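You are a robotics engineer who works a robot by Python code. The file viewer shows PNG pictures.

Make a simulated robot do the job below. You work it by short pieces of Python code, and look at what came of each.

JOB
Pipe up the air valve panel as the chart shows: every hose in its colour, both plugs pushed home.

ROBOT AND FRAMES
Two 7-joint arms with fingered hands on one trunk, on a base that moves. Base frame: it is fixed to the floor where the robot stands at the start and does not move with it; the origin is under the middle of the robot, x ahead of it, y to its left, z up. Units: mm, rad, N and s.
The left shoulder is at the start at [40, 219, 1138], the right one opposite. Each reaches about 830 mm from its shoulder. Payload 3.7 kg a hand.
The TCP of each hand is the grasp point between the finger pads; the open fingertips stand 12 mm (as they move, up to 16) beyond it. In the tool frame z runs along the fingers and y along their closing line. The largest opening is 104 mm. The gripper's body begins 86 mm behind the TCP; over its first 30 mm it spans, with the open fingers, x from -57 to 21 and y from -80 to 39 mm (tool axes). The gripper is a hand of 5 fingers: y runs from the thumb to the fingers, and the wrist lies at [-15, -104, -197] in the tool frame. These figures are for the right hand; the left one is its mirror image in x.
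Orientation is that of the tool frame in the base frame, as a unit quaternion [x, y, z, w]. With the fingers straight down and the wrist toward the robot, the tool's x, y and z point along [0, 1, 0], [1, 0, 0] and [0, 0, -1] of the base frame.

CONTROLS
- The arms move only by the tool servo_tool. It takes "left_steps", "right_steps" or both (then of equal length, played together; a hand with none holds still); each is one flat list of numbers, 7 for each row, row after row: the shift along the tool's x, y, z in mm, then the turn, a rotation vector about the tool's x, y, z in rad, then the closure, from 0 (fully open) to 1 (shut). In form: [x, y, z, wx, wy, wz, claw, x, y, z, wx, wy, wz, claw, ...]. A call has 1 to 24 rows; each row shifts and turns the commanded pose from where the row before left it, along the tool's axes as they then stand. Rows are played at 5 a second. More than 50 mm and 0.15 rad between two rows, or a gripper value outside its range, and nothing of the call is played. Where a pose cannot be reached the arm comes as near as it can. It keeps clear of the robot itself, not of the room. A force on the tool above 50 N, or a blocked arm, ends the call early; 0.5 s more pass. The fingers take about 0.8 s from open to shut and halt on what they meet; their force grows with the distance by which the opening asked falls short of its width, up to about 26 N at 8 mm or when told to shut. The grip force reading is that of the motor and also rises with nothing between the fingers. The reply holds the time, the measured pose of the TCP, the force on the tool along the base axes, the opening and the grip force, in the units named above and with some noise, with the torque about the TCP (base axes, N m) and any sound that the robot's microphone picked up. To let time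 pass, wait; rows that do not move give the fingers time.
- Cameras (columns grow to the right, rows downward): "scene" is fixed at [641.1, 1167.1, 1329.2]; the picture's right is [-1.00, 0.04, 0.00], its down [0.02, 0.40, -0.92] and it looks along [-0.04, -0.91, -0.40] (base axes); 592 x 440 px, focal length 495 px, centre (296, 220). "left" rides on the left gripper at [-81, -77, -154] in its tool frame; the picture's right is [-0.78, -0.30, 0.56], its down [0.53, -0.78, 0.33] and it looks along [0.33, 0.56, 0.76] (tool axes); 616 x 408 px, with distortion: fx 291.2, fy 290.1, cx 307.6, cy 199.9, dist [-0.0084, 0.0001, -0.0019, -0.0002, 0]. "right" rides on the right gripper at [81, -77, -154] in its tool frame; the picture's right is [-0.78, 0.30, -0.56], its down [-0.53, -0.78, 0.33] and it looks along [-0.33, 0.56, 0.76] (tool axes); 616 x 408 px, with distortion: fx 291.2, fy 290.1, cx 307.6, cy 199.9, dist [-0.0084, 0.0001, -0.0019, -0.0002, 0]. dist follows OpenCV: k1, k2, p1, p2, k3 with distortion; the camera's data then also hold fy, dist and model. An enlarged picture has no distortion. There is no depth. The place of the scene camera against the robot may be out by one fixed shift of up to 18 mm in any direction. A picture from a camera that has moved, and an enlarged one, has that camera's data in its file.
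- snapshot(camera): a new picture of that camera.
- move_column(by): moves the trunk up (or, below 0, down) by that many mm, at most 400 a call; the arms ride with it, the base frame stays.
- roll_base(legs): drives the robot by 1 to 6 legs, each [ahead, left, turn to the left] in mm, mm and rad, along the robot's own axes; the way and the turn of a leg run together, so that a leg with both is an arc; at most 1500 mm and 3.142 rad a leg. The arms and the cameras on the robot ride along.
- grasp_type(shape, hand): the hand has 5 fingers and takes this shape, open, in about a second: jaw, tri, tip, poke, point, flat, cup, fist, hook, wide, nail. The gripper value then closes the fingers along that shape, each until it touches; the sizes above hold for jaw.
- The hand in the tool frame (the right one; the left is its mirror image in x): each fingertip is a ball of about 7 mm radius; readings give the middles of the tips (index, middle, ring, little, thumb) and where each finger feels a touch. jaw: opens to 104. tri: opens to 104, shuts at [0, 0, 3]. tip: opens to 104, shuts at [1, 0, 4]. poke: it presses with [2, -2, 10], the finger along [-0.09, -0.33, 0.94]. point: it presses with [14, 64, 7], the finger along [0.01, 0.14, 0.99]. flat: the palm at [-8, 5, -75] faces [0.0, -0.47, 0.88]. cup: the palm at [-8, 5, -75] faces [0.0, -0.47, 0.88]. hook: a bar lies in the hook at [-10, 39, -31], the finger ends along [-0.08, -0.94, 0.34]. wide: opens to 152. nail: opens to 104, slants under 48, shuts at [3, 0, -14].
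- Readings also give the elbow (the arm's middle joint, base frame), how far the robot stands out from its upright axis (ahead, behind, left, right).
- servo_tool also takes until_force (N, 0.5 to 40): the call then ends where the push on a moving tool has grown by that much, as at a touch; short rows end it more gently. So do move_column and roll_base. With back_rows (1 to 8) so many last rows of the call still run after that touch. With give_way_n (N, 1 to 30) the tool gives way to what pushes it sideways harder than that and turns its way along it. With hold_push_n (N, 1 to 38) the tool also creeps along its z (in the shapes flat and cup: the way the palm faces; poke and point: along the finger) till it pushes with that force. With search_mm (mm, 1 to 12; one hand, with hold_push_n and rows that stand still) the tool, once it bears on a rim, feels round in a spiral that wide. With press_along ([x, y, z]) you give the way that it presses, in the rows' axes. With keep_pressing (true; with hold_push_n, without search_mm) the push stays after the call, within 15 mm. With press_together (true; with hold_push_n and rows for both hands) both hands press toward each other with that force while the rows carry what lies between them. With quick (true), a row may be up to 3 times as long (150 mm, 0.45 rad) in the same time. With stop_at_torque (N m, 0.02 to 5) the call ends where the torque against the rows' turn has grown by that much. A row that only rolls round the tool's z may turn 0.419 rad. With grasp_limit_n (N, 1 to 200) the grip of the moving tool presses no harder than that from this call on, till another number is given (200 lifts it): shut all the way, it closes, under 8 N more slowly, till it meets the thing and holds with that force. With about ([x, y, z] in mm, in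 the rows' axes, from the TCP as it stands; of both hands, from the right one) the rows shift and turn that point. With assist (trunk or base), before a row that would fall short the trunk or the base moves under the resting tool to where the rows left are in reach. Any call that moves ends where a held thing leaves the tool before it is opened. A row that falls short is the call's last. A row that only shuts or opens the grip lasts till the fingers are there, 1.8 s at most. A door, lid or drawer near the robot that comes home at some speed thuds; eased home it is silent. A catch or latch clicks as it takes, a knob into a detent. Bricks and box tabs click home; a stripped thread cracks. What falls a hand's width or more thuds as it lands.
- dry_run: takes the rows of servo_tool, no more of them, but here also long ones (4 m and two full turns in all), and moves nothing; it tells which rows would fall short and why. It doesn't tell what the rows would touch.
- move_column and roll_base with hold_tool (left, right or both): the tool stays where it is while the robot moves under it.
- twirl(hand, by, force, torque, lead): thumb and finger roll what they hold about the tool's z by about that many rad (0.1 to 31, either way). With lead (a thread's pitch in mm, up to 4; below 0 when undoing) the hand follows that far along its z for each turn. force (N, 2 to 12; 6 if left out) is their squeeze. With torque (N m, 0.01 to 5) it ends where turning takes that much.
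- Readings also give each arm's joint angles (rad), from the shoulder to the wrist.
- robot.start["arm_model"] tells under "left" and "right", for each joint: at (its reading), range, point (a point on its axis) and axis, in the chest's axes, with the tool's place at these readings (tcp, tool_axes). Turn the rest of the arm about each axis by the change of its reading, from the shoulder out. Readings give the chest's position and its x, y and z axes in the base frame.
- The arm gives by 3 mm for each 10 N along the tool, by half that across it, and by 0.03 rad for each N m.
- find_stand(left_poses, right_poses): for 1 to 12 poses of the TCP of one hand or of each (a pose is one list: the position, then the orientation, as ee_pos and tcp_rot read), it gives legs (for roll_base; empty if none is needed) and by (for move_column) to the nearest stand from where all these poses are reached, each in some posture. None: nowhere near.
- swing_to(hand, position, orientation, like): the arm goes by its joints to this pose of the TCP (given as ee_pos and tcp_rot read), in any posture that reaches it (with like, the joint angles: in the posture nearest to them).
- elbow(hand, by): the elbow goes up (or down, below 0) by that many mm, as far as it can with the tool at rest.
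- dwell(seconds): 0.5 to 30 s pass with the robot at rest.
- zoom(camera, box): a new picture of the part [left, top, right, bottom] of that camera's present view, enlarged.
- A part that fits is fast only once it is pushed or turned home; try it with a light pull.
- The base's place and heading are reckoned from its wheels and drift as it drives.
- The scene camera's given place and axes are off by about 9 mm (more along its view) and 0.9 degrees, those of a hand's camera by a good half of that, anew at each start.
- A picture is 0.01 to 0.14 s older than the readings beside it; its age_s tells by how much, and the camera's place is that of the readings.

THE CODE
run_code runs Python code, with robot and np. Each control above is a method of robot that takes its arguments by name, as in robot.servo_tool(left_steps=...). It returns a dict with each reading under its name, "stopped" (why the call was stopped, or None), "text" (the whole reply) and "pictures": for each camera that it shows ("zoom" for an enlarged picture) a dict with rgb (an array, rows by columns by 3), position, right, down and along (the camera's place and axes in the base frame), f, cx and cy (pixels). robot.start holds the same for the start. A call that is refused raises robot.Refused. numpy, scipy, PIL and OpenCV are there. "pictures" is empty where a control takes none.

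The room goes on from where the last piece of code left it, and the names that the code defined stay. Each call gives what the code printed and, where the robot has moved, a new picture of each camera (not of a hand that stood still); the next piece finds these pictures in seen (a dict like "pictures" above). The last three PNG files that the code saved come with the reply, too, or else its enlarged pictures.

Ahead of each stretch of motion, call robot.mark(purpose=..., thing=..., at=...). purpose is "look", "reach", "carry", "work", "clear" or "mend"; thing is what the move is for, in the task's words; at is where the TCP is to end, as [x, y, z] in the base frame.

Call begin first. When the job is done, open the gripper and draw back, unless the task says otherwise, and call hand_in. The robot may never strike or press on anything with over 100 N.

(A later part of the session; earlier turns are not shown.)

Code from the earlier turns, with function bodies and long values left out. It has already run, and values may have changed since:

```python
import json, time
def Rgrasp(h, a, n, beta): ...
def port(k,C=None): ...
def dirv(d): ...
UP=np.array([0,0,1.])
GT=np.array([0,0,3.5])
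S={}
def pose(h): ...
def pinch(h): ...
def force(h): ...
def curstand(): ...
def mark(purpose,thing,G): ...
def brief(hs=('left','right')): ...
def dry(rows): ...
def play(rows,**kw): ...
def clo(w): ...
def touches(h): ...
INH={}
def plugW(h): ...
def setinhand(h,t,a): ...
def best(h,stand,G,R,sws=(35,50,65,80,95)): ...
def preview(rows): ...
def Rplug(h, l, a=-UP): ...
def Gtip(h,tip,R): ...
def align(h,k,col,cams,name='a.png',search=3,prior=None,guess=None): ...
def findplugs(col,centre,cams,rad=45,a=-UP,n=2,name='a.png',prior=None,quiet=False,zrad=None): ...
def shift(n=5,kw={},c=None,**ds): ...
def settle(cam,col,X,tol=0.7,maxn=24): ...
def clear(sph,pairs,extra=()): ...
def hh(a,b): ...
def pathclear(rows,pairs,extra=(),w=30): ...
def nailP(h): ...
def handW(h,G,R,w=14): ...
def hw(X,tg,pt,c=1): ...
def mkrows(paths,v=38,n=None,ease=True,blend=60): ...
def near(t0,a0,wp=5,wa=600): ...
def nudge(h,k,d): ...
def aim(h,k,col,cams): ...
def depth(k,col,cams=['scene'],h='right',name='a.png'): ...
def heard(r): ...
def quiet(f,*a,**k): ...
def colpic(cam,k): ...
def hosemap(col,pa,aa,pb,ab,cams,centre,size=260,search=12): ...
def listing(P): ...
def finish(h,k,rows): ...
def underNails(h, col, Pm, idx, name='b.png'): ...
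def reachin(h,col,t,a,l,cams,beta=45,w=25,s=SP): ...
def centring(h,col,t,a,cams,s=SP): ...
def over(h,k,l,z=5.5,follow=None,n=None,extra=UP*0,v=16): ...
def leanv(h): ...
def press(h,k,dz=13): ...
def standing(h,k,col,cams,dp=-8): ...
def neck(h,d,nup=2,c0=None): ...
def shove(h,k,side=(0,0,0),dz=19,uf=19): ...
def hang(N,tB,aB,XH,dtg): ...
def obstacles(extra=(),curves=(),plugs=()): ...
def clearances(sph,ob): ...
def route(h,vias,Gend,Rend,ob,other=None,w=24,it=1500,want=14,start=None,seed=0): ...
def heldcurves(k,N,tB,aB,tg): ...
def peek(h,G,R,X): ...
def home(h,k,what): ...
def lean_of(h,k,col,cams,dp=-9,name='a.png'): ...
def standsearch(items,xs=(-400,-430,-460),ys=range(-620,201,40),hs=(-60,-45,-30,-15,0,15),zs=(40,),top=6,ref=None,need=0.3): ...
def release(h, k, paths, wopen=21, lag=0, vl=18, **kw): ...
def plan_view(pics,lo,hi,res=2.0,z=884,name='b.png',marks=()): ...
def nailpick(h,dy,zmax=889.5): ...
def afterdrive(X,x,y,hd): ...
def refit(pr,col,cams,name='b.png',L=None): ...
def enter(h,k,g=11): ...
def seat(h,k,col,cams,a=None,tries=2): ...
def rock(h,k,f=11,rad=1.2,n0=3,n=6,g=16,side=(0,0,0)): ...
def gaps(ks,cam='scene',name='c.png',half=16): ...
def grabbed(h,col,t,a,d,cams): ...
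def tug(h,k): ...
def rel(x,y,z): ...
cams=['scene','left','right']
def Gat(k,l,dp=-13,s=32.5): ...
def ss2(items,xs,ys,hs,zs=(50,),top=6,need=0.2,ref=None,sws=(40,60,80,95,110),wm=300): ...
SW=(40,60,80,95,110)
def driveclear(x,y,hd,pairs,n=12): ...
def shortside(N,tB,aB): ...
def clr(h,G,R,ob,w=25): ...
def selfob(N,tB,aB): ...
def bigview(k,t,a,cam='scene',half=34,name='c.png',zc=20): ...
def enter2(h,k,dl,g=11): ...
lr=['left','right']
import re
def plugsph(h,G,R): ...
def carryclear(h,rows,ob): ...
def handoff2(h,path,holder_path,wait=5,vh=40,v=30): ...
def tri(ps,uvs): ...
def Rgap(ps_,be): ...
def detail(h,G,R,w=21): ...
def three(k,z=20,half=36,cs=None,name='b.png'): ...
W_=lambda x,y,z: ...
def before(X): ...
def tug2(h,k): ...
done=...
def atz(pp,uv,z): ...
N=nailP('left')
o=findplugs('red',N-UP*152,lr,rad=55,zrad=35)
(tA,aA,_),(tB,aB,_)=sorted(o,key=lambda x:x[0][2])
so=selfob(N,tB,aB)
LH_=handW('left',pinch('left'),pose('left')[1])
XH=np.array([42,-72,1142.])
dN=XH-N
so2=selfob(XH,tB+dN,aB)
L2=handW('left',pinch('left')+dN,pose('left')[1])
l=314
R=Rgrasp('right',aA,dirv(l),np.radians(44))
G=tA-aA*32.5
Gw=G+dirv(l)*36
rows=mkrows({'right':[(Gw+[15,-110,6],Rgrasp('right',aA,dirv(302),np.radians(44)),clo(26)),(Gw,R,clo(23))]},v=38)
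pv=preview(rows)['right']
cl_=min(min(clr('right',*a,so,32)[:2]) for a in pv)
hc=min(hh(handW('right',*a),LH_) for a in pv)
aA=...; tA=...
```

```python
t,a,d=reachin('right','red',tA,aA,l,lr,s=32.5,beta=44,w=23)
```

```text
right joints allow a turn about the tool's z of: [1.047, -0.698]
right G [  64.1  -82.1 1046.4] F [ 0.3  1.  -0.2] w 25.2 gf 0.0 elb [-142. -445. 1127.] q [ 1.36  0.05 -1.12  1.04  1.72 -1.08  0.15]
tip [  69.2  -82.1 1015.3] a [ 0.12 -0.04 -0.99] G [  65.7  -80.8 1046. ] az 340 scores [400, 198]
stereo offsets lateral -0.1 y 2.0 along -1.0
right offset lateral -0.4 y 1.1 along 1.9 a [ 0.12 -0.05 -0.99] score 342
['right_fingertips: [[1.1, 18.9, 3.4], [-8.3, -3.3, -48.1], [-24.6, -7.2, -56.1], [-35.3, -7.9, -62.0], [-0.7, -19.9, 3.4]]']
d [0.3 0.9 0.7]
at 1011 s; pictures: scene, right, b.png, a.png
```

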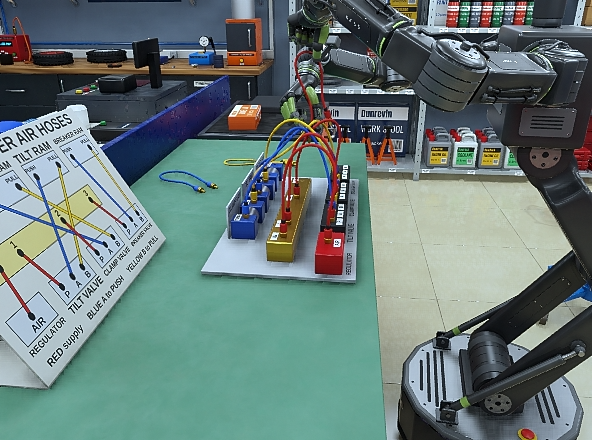

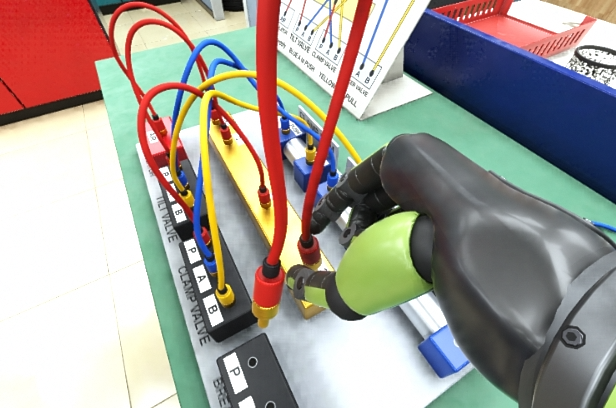

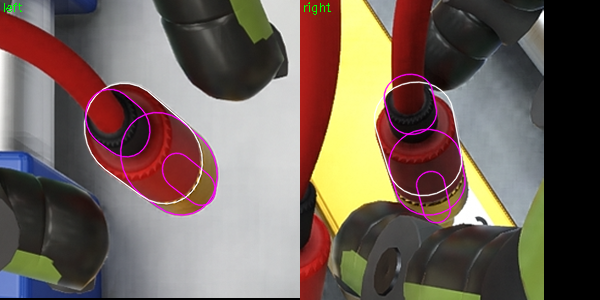

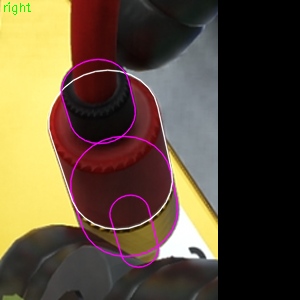

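```python
def touchu(h='right'):
    T=[np.array(json.loads(x)) for x in re.findall(r'\[[-\d\., ]+\]',touches(h)[-1])] if 'touch' in touches(h)[-1] else []
    return round(float(np.mean([(q[0]+q[2])/2**.5 for q in T])),2) if len(T)==2 else None
ok=grabbed('right','red',t,a,d*[1,1,0.5],lr); u=touchu(); print(ok,u)
tt,aa=INH['right']; off=(tt-aa*((tt-GT)@aa)-GT)
if ok and u is not None and 1.5<u<3.4 and S['right_finger_force']>8.5:
    k='M3'; R=Rplug('right',290); G=Gtip('right',port(k)+UP*5.5,R)
    rows=mkrows({'right':[(G,R,1)],'left':[(pinch('left')+np.array([42,-72,1147])-nailP('left'),None,None)]},n=8)
    print(dry(rows),pathclear(rows,done,w=14))
    mark('carry','plug of red hose to M3',G); r=play(rows); print(r['stopped']); brief(); print(touches('right'),touchu())
    t,a=aim('right',k,'red',cams); three(k)
```

```text
right joints allow a turn about the tool's z of: [1.047, -0.698]
right G [  64.5  -79.5 1048.8] F [0.1 1.  1.1] w 14.6 gf 10.1 elb [-144. -445. 1131.] q [ 1.36  0.05 -1.11  1.03  1.72 -1.08  0.15]
['right_fingertips: [[0.8, 10.7, 3.7], [-8.1, -3.9, -57.5], [-25.5, -5.9, -63.8], [-36.2, -6.1, -69.1], [0.2, -12.3, 2.1]]', 'right_touch: [[1.4, 7.2, 3.1], -, -, -, [0.6, -6.9, 2.3]]']
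tip [  69.2  -82.7 1016. ] a [ 0.12 -0.06 -0.99] G [  65.5  -80.7 1046.8] az 331 scores [288, 181]
right in hand: tip [-24.3  -0.7  26.2] a [-0.7  -0.02  0.71] beta 44.6 s 33.2 axis off [-0.9 -0.2 -0.9]
True 2.62
every row is in reach {'right': [('plug', ((42, 'Tpull'), 7)), ('hose', ((41, 'TB'), 7)), ('panel', (33, 7))], 'left': [('plug', ((148, 'CB'), 7)), ('hose', ((68, 'CB'), 7)), ('panel', (203, 7))], 'hands': (23, 6)}
None
left joints allow a turn about the tool's z of: [2.443, -3.84] | right joints allow a turn about the tool's z of: [1.047, -1.047]
left G [  45.9  -78.6 1131.2] F [ 0.4  0.6 -0.3] w 0.0 gf 5.4 elb [-210.  267. 1181.] q [ 1.51  1.04 -1.18  1.73  2.06 -0.99 -0.51]
right G [ 84.8 -54.6 971.6] F [-0.1 -0.   0.9] w 13.0 gf 10.5 elb [-155. -458. 1087.] q [ 1.23  0.1  -1.28  1.19  1.41 -0.7   0.71]
['right_fingertips: [[0.8, 10.7, 3.7], [-7.8, -1.7, -58.9], [-24.5, -3.6, -66.0], [-36.8, -4.9, -71.0], [0.2, -12.3, 2.1]]', 'right_touch: [[1.1, 7.4, 2.5], -, -, -, [0.9, -7.0, 2.9]]'] 2.62
right no ports
['scene ring 7.2 [-0.   0.2]', 'left ring 7.6 [-1.  -1.3]'] tip-port [ 4.43 -0.77  5.89] a [ 0.05 -0.01 -1.  ] scores [320, 236, 136]
right in hand: tip [-25.4   0.6  27. ] a [-0.72  0.03  0.7 ] beta 45.9 s 34.6 axis off [-0.6 -0.3 -0.6]
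at 1017 s; pictures: scene, right, left, z.png, a.png, b.png
```

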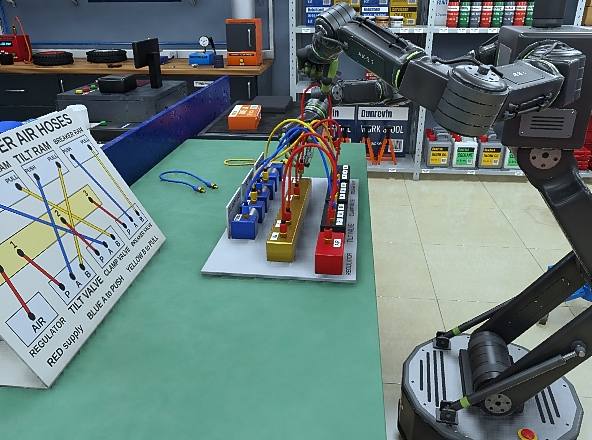

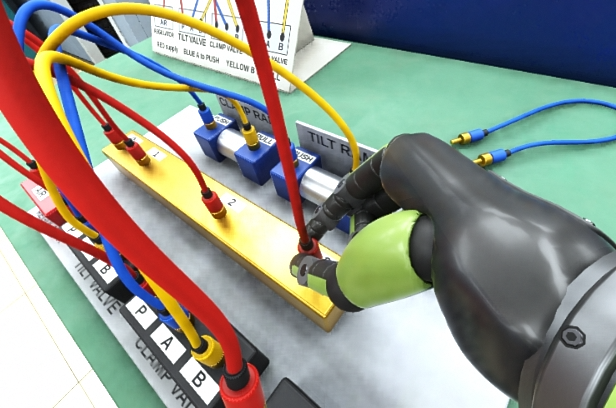

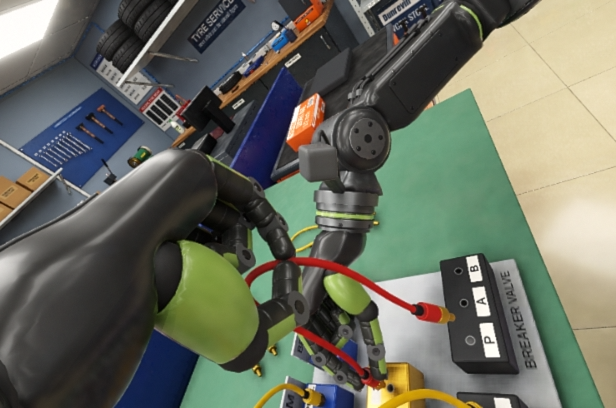

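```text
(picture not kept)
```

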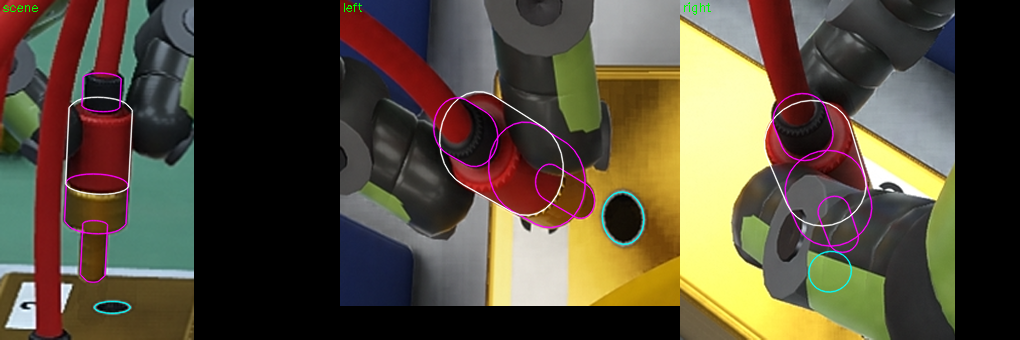

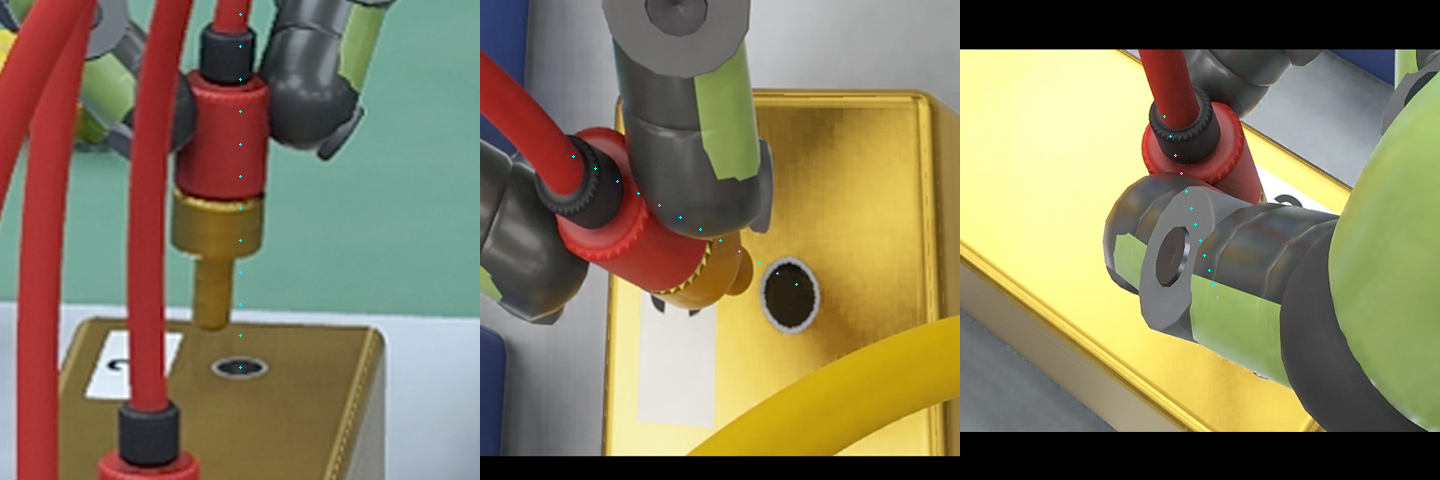

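```python
mark('work','push red plug into M3',port(k)+UP*21.5); z=enter('right',k,g=11); print(touchu()); three(k)
```

```text
enter True [-1.4  1.3 -6.2] [0.1 0.1 2.1] w 14.3 gf 10.6 right_touch: [[0.8, 7.3, 3.1], -, -, -, [1.2, -6.2, 2.7]]
2.76
at 1019 s; pictures: scene, right, b.png
```

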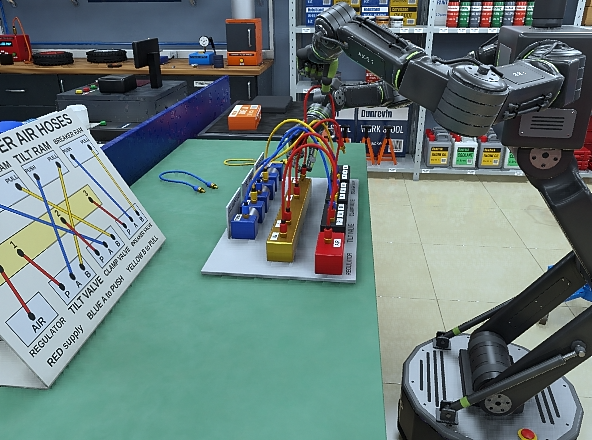

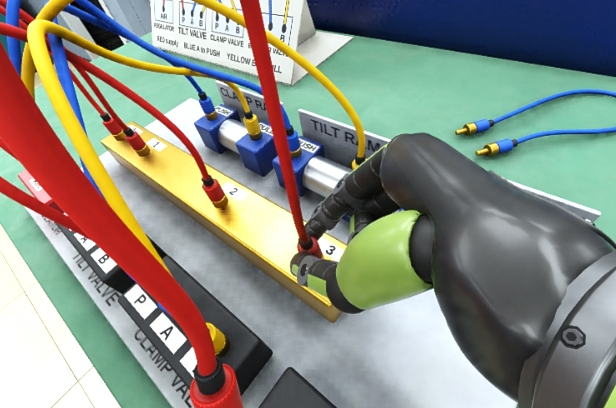

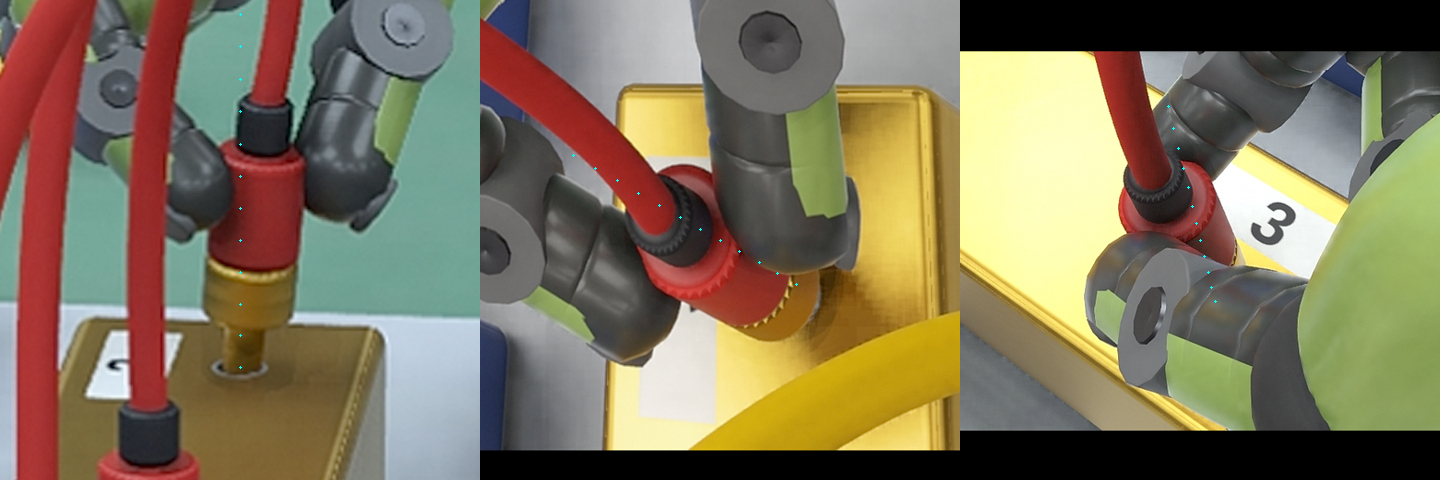

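```python
sn=rock('right',k,f=13,g=17,side=(2.6,-1.2,0),n0=4,n=6,rad=0.9); print(sn,touches('right')); three(k)
```

```text
rock None [-0.2  0.6 20.6] [ 0.6  0.1 11.7] [] w 13.3 gf 16.7 right_touch: [[4.4, 6.6, 3.0], -, -, -, [4.2, -7.3, 1.6]]
False ['right_fingertips: [[4.3, 11.4, 3.0], [-7.8, -1.7, -58.9], [-24.5, -3.6, -66.0], [-36.8, -4.9, -71.0], [4.6, -12.2, 1.8]]', 'right_touch: [[4.4, 6.6, 3.0], -, -, -, [4.2, -7.3, 1.6]]']
at 1022 s; pictures: scene, right, b.png
```

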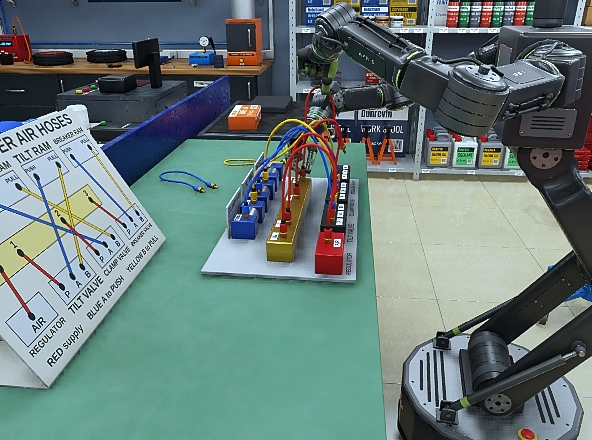

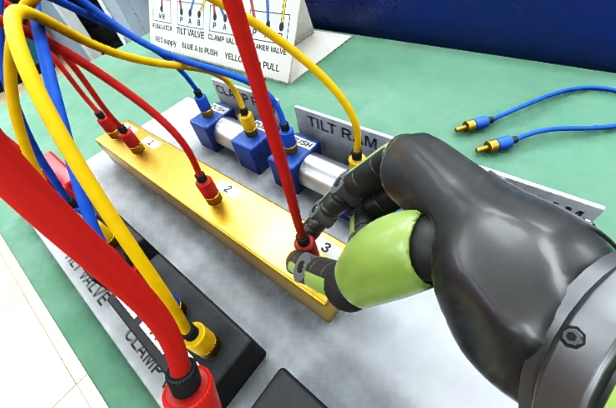

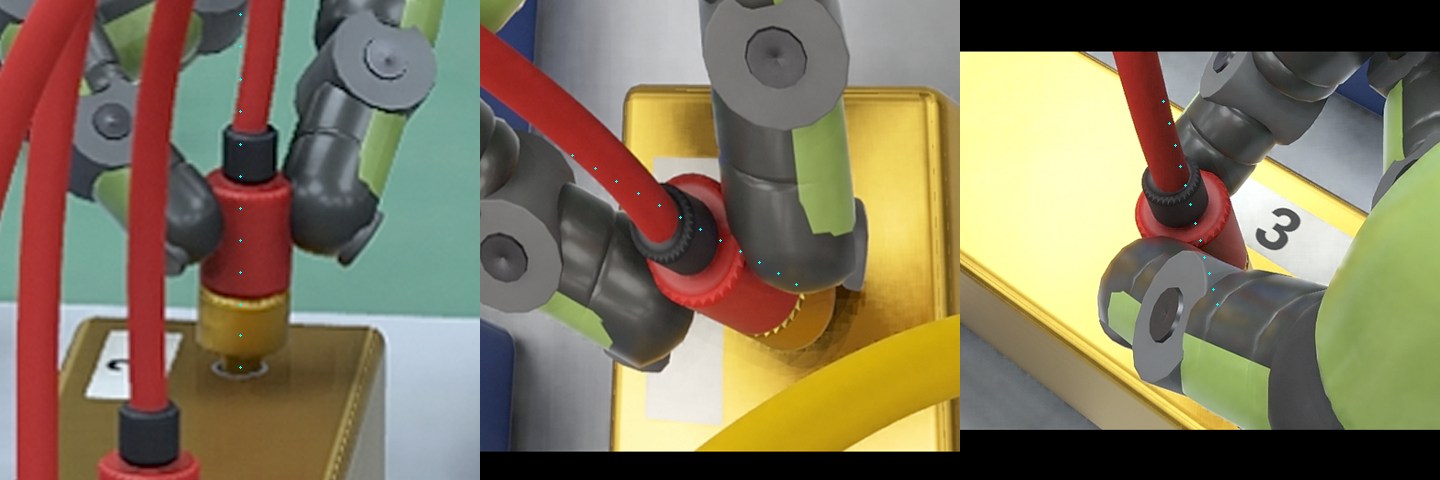

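```python
sn=rock('right',k,f=14,g=18,side=(1.1,-0.8,0),n0=3,n=6,rad=0.9); print(sn,touches('right')); three(k)
```

```text
rock None [-0.5 -0.2 15.1] [ 0.  -0.2 14.5] ['heard: snap'] w 13.7 gf 17.6 right_touch: [[5.4, 7.1, 3.1], -, -, -, [5.0, -7.3, 1.5]]
True ['right_fingertips: [[5.0, 10.6, 3.1], [-7.8, -1.7, -58.9], [-24.5, -3.6, -66.0], [-36.8, -4.9, -71.0], [3.7, -11.5, 1.7]]', 'right_touch: [[5.4, 7.1, 3.1], -, -, -, [5.0, -7.3, 1.5]]']
at 1024 s; pictures: scene, right, b.png
```

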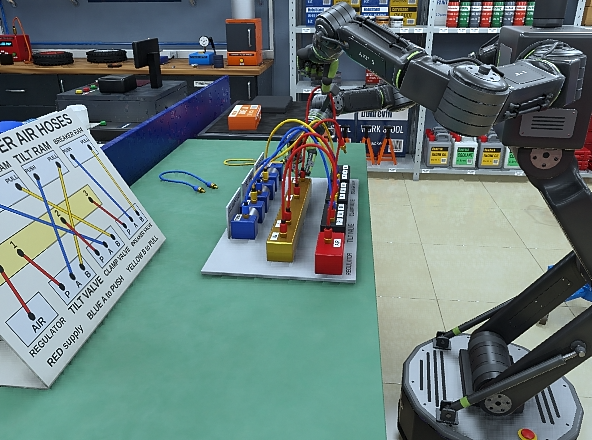

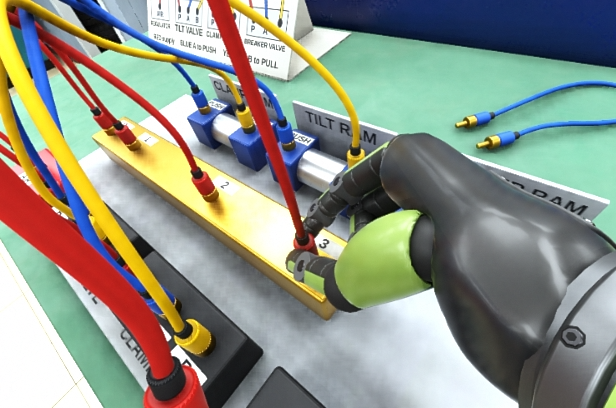

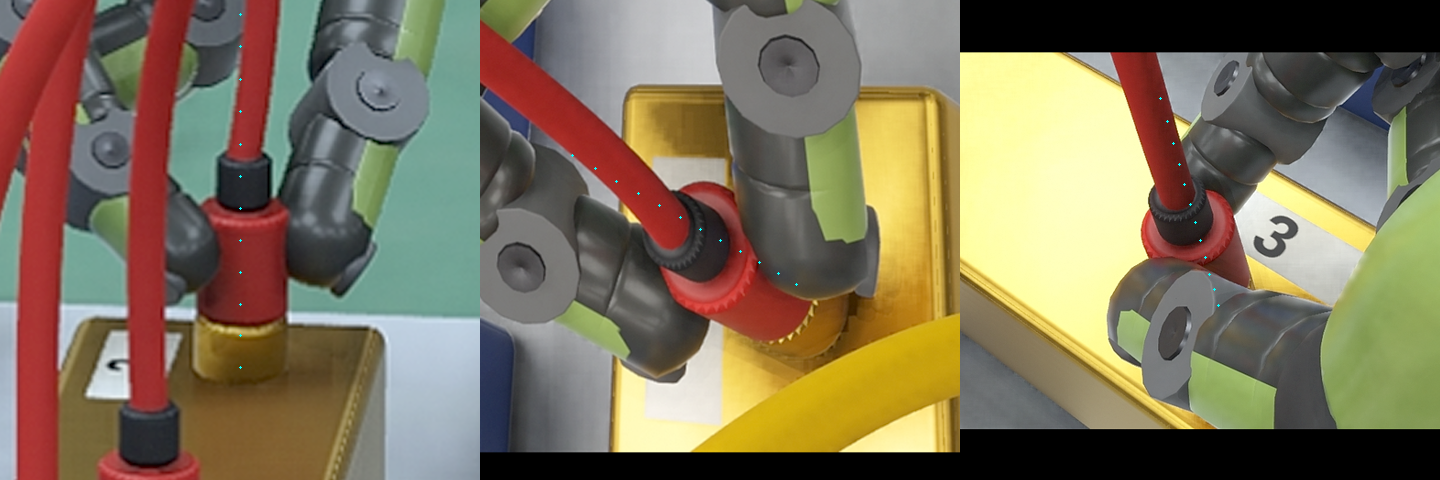

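```python
def tug3(h,k):
    f=max(force(h)[2],0); r=shift(4,kw=dict(until_force=float(f+1.0),grasp_limit_n=11),**{h:UP*(f*0.7+2.0)}); f=force(h)[2]
    if f>-0.6: r=shift(1,**{h:UP*min(f*0.7+1.7,3.5)})
    print('pull',(pinch(h)-port(k)).round(1),force(h).round(1),heard(r)); return force(h)[2]
mark('work','light pull on red plug in M3',port(k)+UP*22); f=tug3('right',k); gaps([k])
N=nailP('left'); tB,aB,_=findplugs('red',[2,-95,1016],lr,rad=25,n=1,name='b.png',a=[-0.3,-0.2,-1])[0]
GB=tB-aB*32.5; ob=obstacles(plugs=[(port(k)-UP*13,-UP)],curves=[[port(k)+UP*33,port(k)+UP*100,N+dirv(20)*22-UP*22,N]]); LH_=handW('left',pinch('left'),pose('left')[1])
for l in (250,260,270,280,290):
    R=Rgrasp('right',aB,dirv(l),np.radians(43)); print(l,clr('right',GB,R,ob,32),best('right',curstand(),GB,R,SW),hh(handW('right',GB,R,25),LH_),best('right',curstand(),*Gat('BP',l),SW))
```

```text
pull [ 0.2 -0.6 19.1] [-1.2  0.9 -0.6] []
G [  -2.5  -90.1 1017.8] tip [-14.1 -95.8 989.7] a [-0.37 -0.18 -0.91] scores [431, 196] coarse 3.20
250 [52, 71, 76] (0.5, 95) 24 (0.58, 80)
260 [53, 68, 76] (0.56, 95) 21 (0.6, 80)
270 [50, 65, 75] (0.59, 95) 19 (0.65, 80)
280 [44, 62, 74] (0.6, 95) 18 (0.74, 80)
290 [38, 60, 74] (0.59, 95) 16 (0.78, 80)
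at 1027 s; pictures: scene, right, c.png, b.png
```

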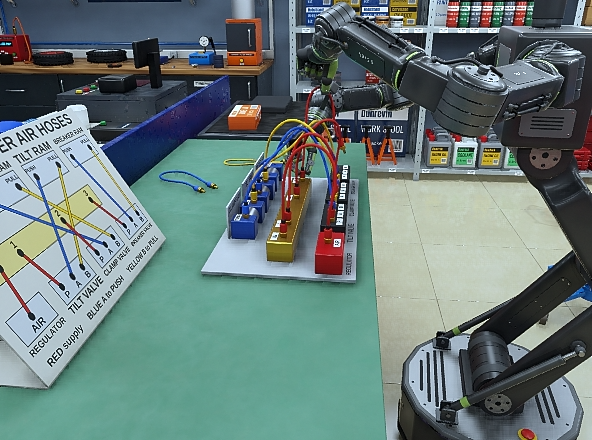

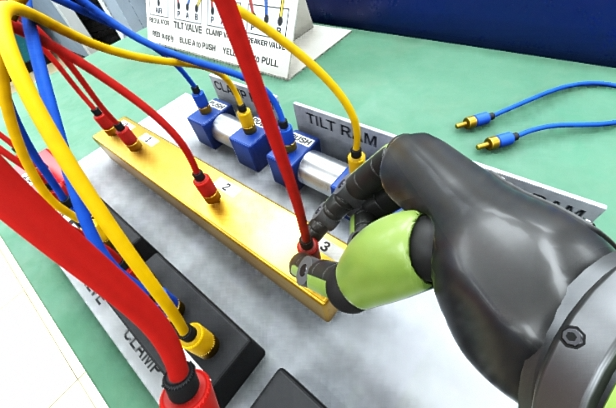

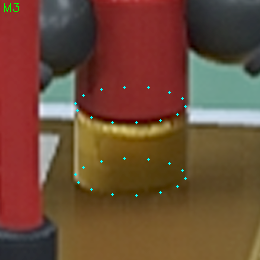

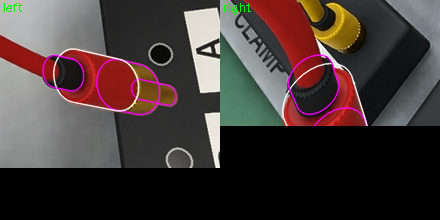

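```python
l2=276; R2=Rgrasp('right',aB,dirv(l2),np.radians(45)); Gw=GB+dirv(l2)*40; G0=pinch('right')
rows=release('right',k,{'right':[(G0+dirv(288)*42+UP*16,None,clo(23)),([45,-150,995],R2,clo(25)),(Gw,R2,clo(24))]},v=28)
so=selfob(N,tB,aB); pv=preview(rows)['right']; c1=min(min(clr('right',*a,so,32)[:2]) for a in pv); hc=min(hh(handW('right',*a),LH_) for a in pv); print(c1,hc)
if c1>12 and hc>15:
    mark('reach','second plug of red hose, for BP',GB); r=finish('right',k,rows); print(r['stopped'])
    settle('right','red',GB)
    tB,aB,_=findplugs('red',GB,lr,rad=20,n=1,name='c.png',a=aB)[0]
    t,a,d=reachin('right','red',tB,aB,l2,lr,s=32.5,beta=45,w=24)
```

```text
14 every row is in reach {'right': [('plug', ((2, 'M3'), 0)), ('hose', ((39, 'TB'), 0)), ('panel', (13, 0))]}
31 33
right joints allow a turn about the tool's z of: [1.571, -2.269]
right G [   1.2 -128.1 1019.8] F [ 0.6 -0.4 -0.7] w 22.4 gf 0.1 elb [-158. -522. 1148.] q [ 1.43  0.3  -1.33  1.6   1.4  -1.17  1.4 ]
None
settle [0. 0.]
G [  -3.7  -89.8 1018.1] tip [-15.3 -95.7 990. ] a [-0.37 -0.19 -0.91] scores [368, 364] coarse 4.27
right joints allow a turn about the tool's z of: [1.047, -2.094]
right G [  -3.4  -90.1 1019.4] F [ 0.3 -0.6 -0.4] w 22.4 gf 0.0 elb [-148. -488. 1148.] q [ 1.44  0.2  -1.34  1.54  1.36 -1.18  1.46]
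tip [-15.  -95.4 991. ] a [-0.38 -0.18 -0.91] G [  -3.3  -89.7 1019.1] az 206 scores [393, 346]
stereo offsets lateral 0.4 y 0.2 along -1.4
right offset lateral 0.6 y 0.7 along 1.3 a [-0.35 -0.19 -0.92] score 367
['right_fingertips: [[0.3, 19.4, 5.5], [-8.9, -4.2, -46.4], [-25.2, -7.4, -55.2], [-35.4, -8.3, -61.8], [-0.3, -19.8, 3.0]]']
d [0.5 1.3 0.6]
at 1033 s; pictures: scene, right, c.png, b.png, a.png
```

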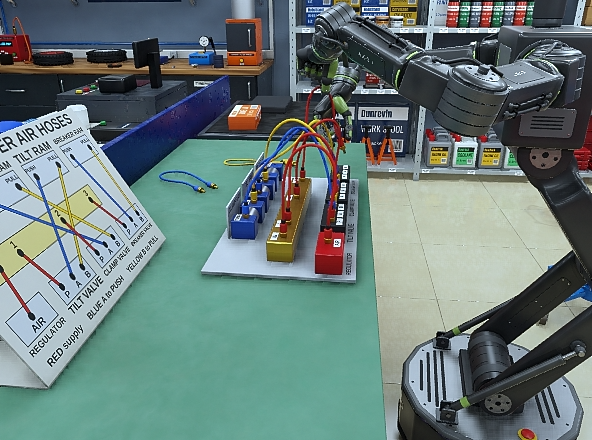

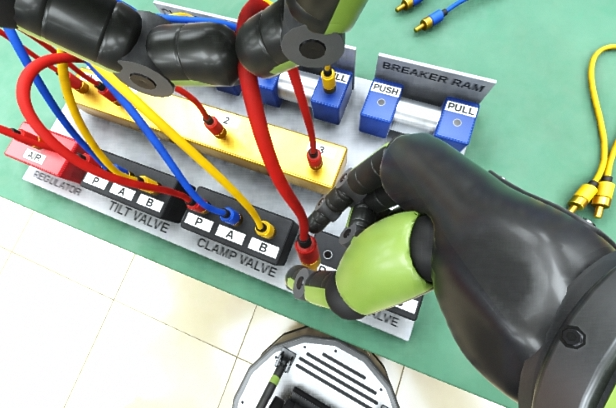

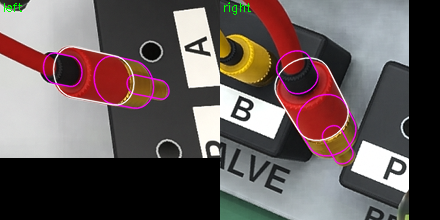

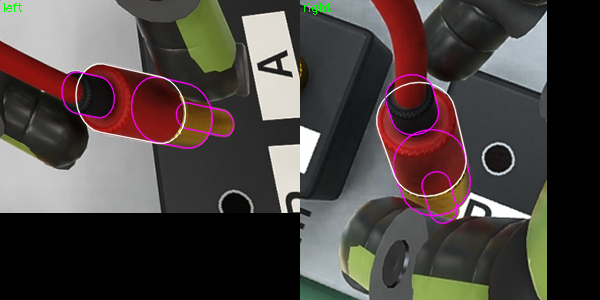

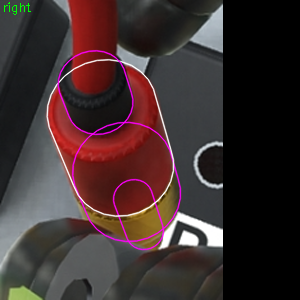

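```python
ok=grabbed('right','red',t,a,np.array([0.4,1.0,0.0]),lr); u=touchu(); print(ok,u)
k='BP'; LP=hw([-65,25,1135],38,30,clo(20)); print(peek('left',*LP[:2],port(k)+UP*15),best('left',curstand(),*LP[:2],(30,50,70)),clear(handW('left',*LP[:2]),done))
if ok and u is not None and 1.6<u<3.3 and S['right_finger_force']>8.5:
    Rr=Rplug('right',272); Gr=Gtip('right',port(k)+UP*5.5,Rr)
    rows=handoff2('right',[(Gr+UP*22,Rr,1),(Gr,Rr,1)],[hw([36,-58,1178],20,24,clo(32)),hw([-20,-5,1172],28,27,clo(26)),LP],wait=5,vh=30,v=24)
    pc=pathclear(rows,done,w=16)
    if rows is not None and pc['hands'][0]>14 and pc['left'][1][1][0][0]>20:
        mark('carry','second plug of red hose to BP',Gr); r=play(rows,grasp_limit_n=12); print(r['stopped']); brief(); print(touches('right'),touchu())
        g=plugW('right'); t,a=align('right',k,'red',cams,search=4,guess=g,prior=near(*g,wp=0.1,wa=40)); setinhand('right',t,a); three(k)
```

```text
right joints allow a turn about the tool's z of: [1.047, -2.094]
right G [  -3.2  -88.8 1020. ] F [-0.1 -0.3 -0.1] w 13.7 gf 10.2 elb [-145. -487. 1150.] q [ 1.44  0.19 -1.34  1.54  1.36 -1.18  1.46]
['right_fingertips: [[1.3, 11.1, 3.3], [-10.0, -2.6, -56.4], [-24.7, -6.8, -62.8], [-35.6, -7.7, -67.9], [-0.3, -13.2, 2.5]]', 'right_touch: [[1.5, 6.4, 3.3], -, -, -, [0.8, -6.9, 2.9]]']
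tip [-16.5 -95.6 990.9] a [-0.4  -0.18 -0.9 ] G [  -4.   -90.1 1018.7] az 204 scores [314, 187]
right in hand: tip [-23.5  -1.2  26.2] a [-0.7  -0.03  0.72] beta 44.2 s 32.7 axis off [-0.7 -0.2 -0.7]
True 3.01
az 139 el 44 dist 389 u 0.38 v 0.21 (0.25, 30) {'plug': (151, 'CP'), 'hose': (76, 'CP'), 'panel': 193}
15 every row is in reach {'left': [('plug', ((150, 'CB'), 0)), ('hose', ((71, 'CB'), 0)), ('panel', (193, 9))], 'right': [('plug', ((47, 'CB'), 8)), ('hose', ((48, 'CB'), 0)), ('panel', (32, 14))], 'hands': (21, 0)}
None
left joints allow a turn about the tool's z of: [3.142, -0.175] | right joints allow a turn about the tool's z of: [2.269, -5.585]
left G [ -56.9   22.5 1117.4] F [-0.2 -0.3  0.3] w 19.4 gf 0.1 elb [-408.  337. 1202.] q [ 1.33  1.72 -1.14  2.25  2.17 -0.59 -0.48]
right G [  0.1 -99.7 970.3] F [ 0.   0.  -0.5] w 11.1 gf 11.8 elb [-184. -539. 1080.] q [ 1.2   0.37 -1.43  1.86  0.62 -0.86  1.76]
['right_fingertips: [[1.0, 11.6, 3.8], [-8.2, -2.7, -59.8], [-25.4, -5.0, -66.4], [-36.8, -5.3, -70.9], [0.0, -11.6, 1.9]]', 'right_touch: [[1.2, 6.2, 3.4], -, -, -, [0.2, -6.7, 3.1]]'] 2.79
right ports 2 offset [ 0.37 -1.16] spread [0.05 0.14]
['left ring 10.1 [ 0.7 -1.7]'] tip-port [-1.55 -2.26  5.48] a [-0.04 -0.03 -1.  ] scores [216, 319, 181]
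right in hand: tip [-23.7  -2.6  27.2] a [-0.71 -0.07  0.7 ] beta 45.7 s 33.7 axis off [ 0.3 -0.1  0.3]
at 1040 s; pictures: scene, right, left, z.png, a.png, b.png
```

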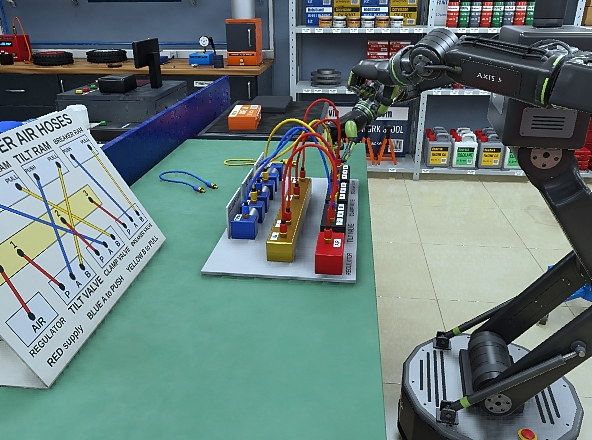

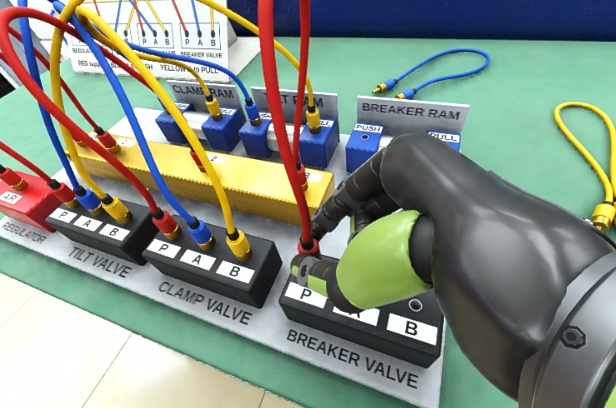

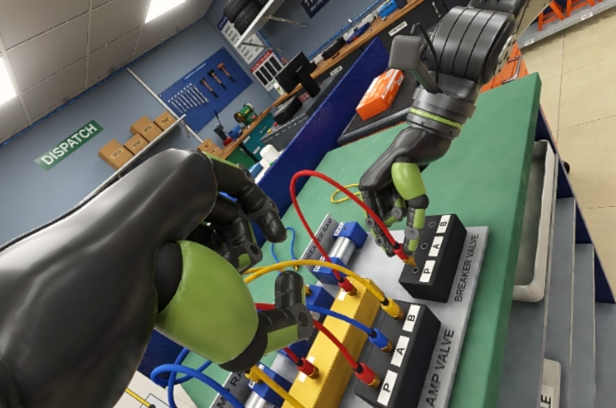

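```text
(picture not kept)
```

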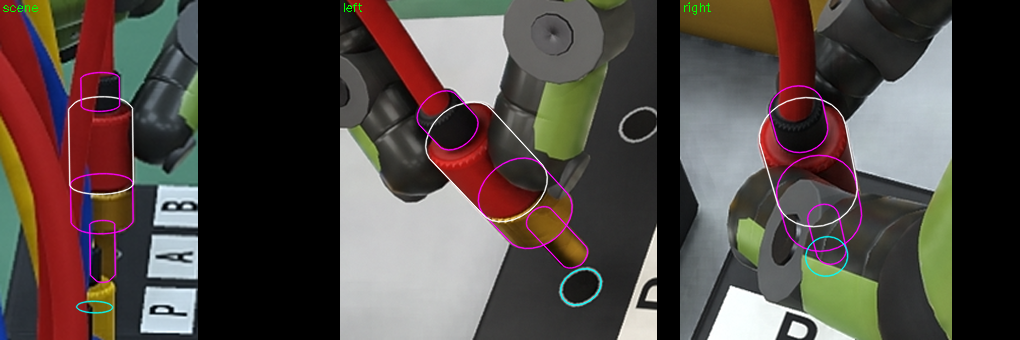

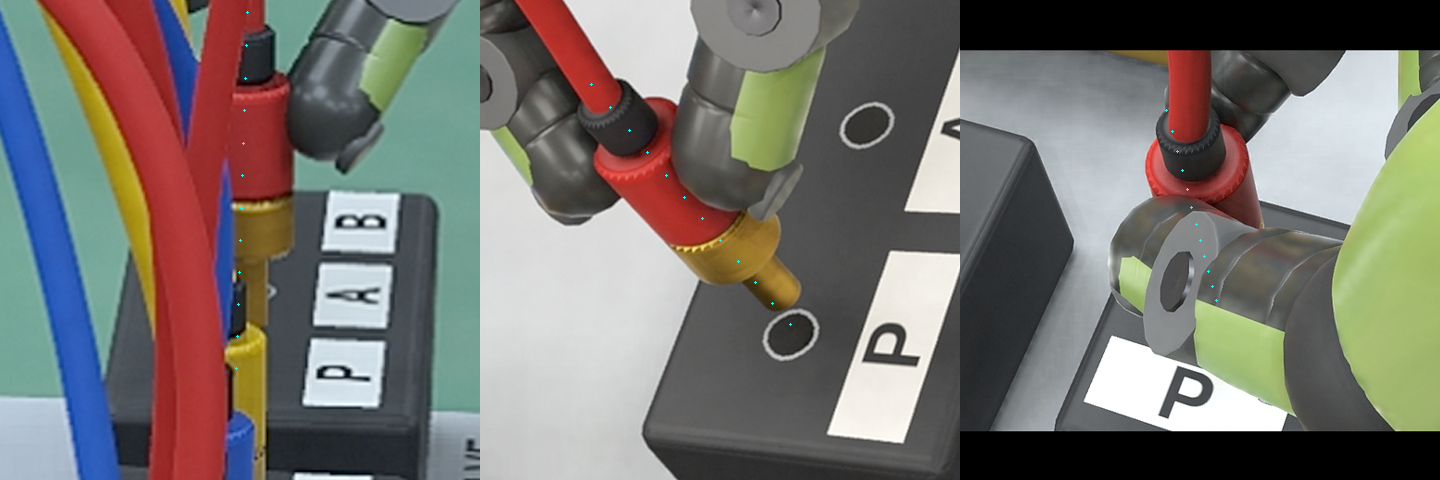

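```python
import time, inspect
brief()
```

```text
left joints allow a turn about the tool's z of: [3.142, -0.175] | right joints allow a turn about the tool's z of: [2.269, -5.585]
left G [ -56.9   22.5 1117.4] F [-0.2 -0.3  0.3] w 19.4 gf 0.1 elb [-408.  337. 1202.] q [ 1.33  1.72 -1.14  2.25  2.17 -0.59 -0.48]
right G [  0.1 -99.7 970.3] F [ 0.   0.  -0.5] w 11.1 gf 11.8 elb [-184. -539. 1080.] q [ 1.2   0.37 -1.43  1.86  0.62 -0.86  1.76]
at 1040 s; pictures: none, as the robot has not moved
```

```python
print(k, (plugW('right')[0]-port(k)).round(2))
mark('work','red hose plug into BP',port(k)+UP*21)
enter('right',k,g=12); three(k)
```

```text
BP [-1.55 -2.26  5.48]
enter False [-0.7  2.2 -6.6] [-1.3 -0.   4.1] w 13.3 gf 11.8 right_touch: [[2.7, 6.6, 3.1], -, -, -, [1.4, -7.9, 2.6]]
at 1042 s; pictures: scene, right, b.png
```

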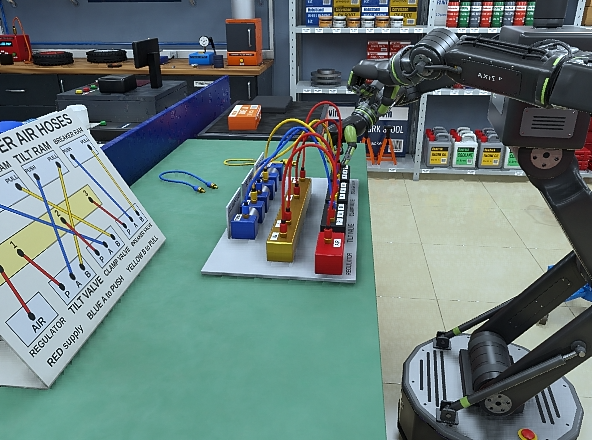

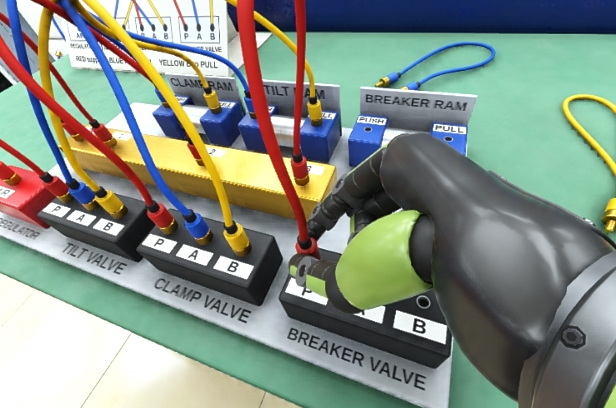

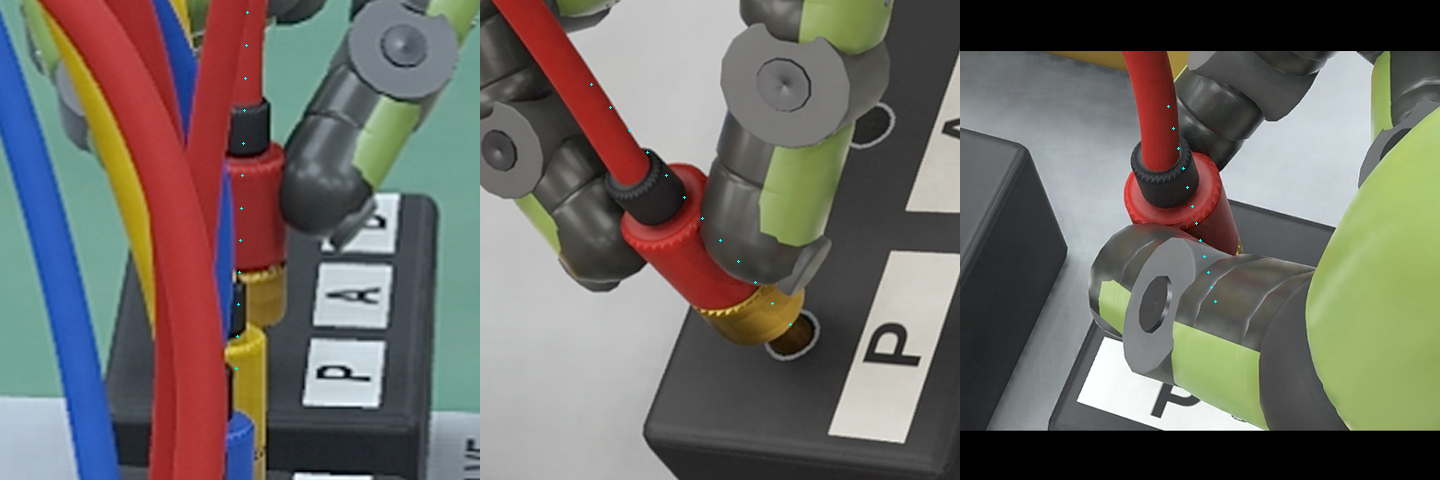

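```python
dz,a=lean_of('right',k,'red',['left','scene','right'],dp=-5)
print(dz,a,(pinch('right')-port(k)).round(1), touchu())
```

```text
left ports 2 offset [-0.95  2.07] spread [0.28 0.26]
right ports 3 offset [-0.48  0.03] spread [0.33 0.13]
[] tip-port [-0.34 -0.03 -4.28] a [-0.01 -0.07 -1.  ] scores [255, 154, 193]
-4.276735816658629 [-0.01 -0.07 -1.  ] [ 0.8  2.7 27. ] 3.46
at 1042 s; pictures: z.png, a.png
```

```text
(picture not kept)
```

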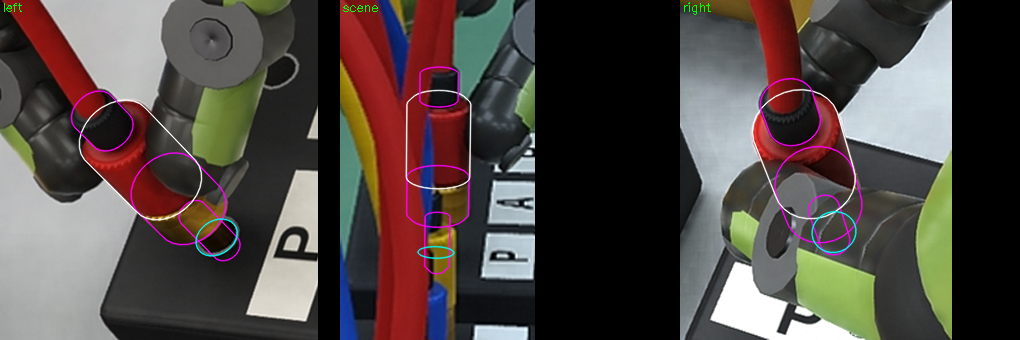

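```python
ok=rock('right',k,f=13,g=17,side=(-0.6,-2.3,0),n0=4,n=6,rad=0.9); print(ok,touchu()); three(k,z=14)
```

```text
rock None [ 1.6  0.5 18.2] [0.7 0.6 9.5] ['heard: snap'] w 12.3 gf 17.2 right_touch: [[1.2, 6.0, 2.9], -, -, -, [2.3, -7.2, 2.8]]
True 3.25
at 1044 s; pictures: scene, right, b.png
```

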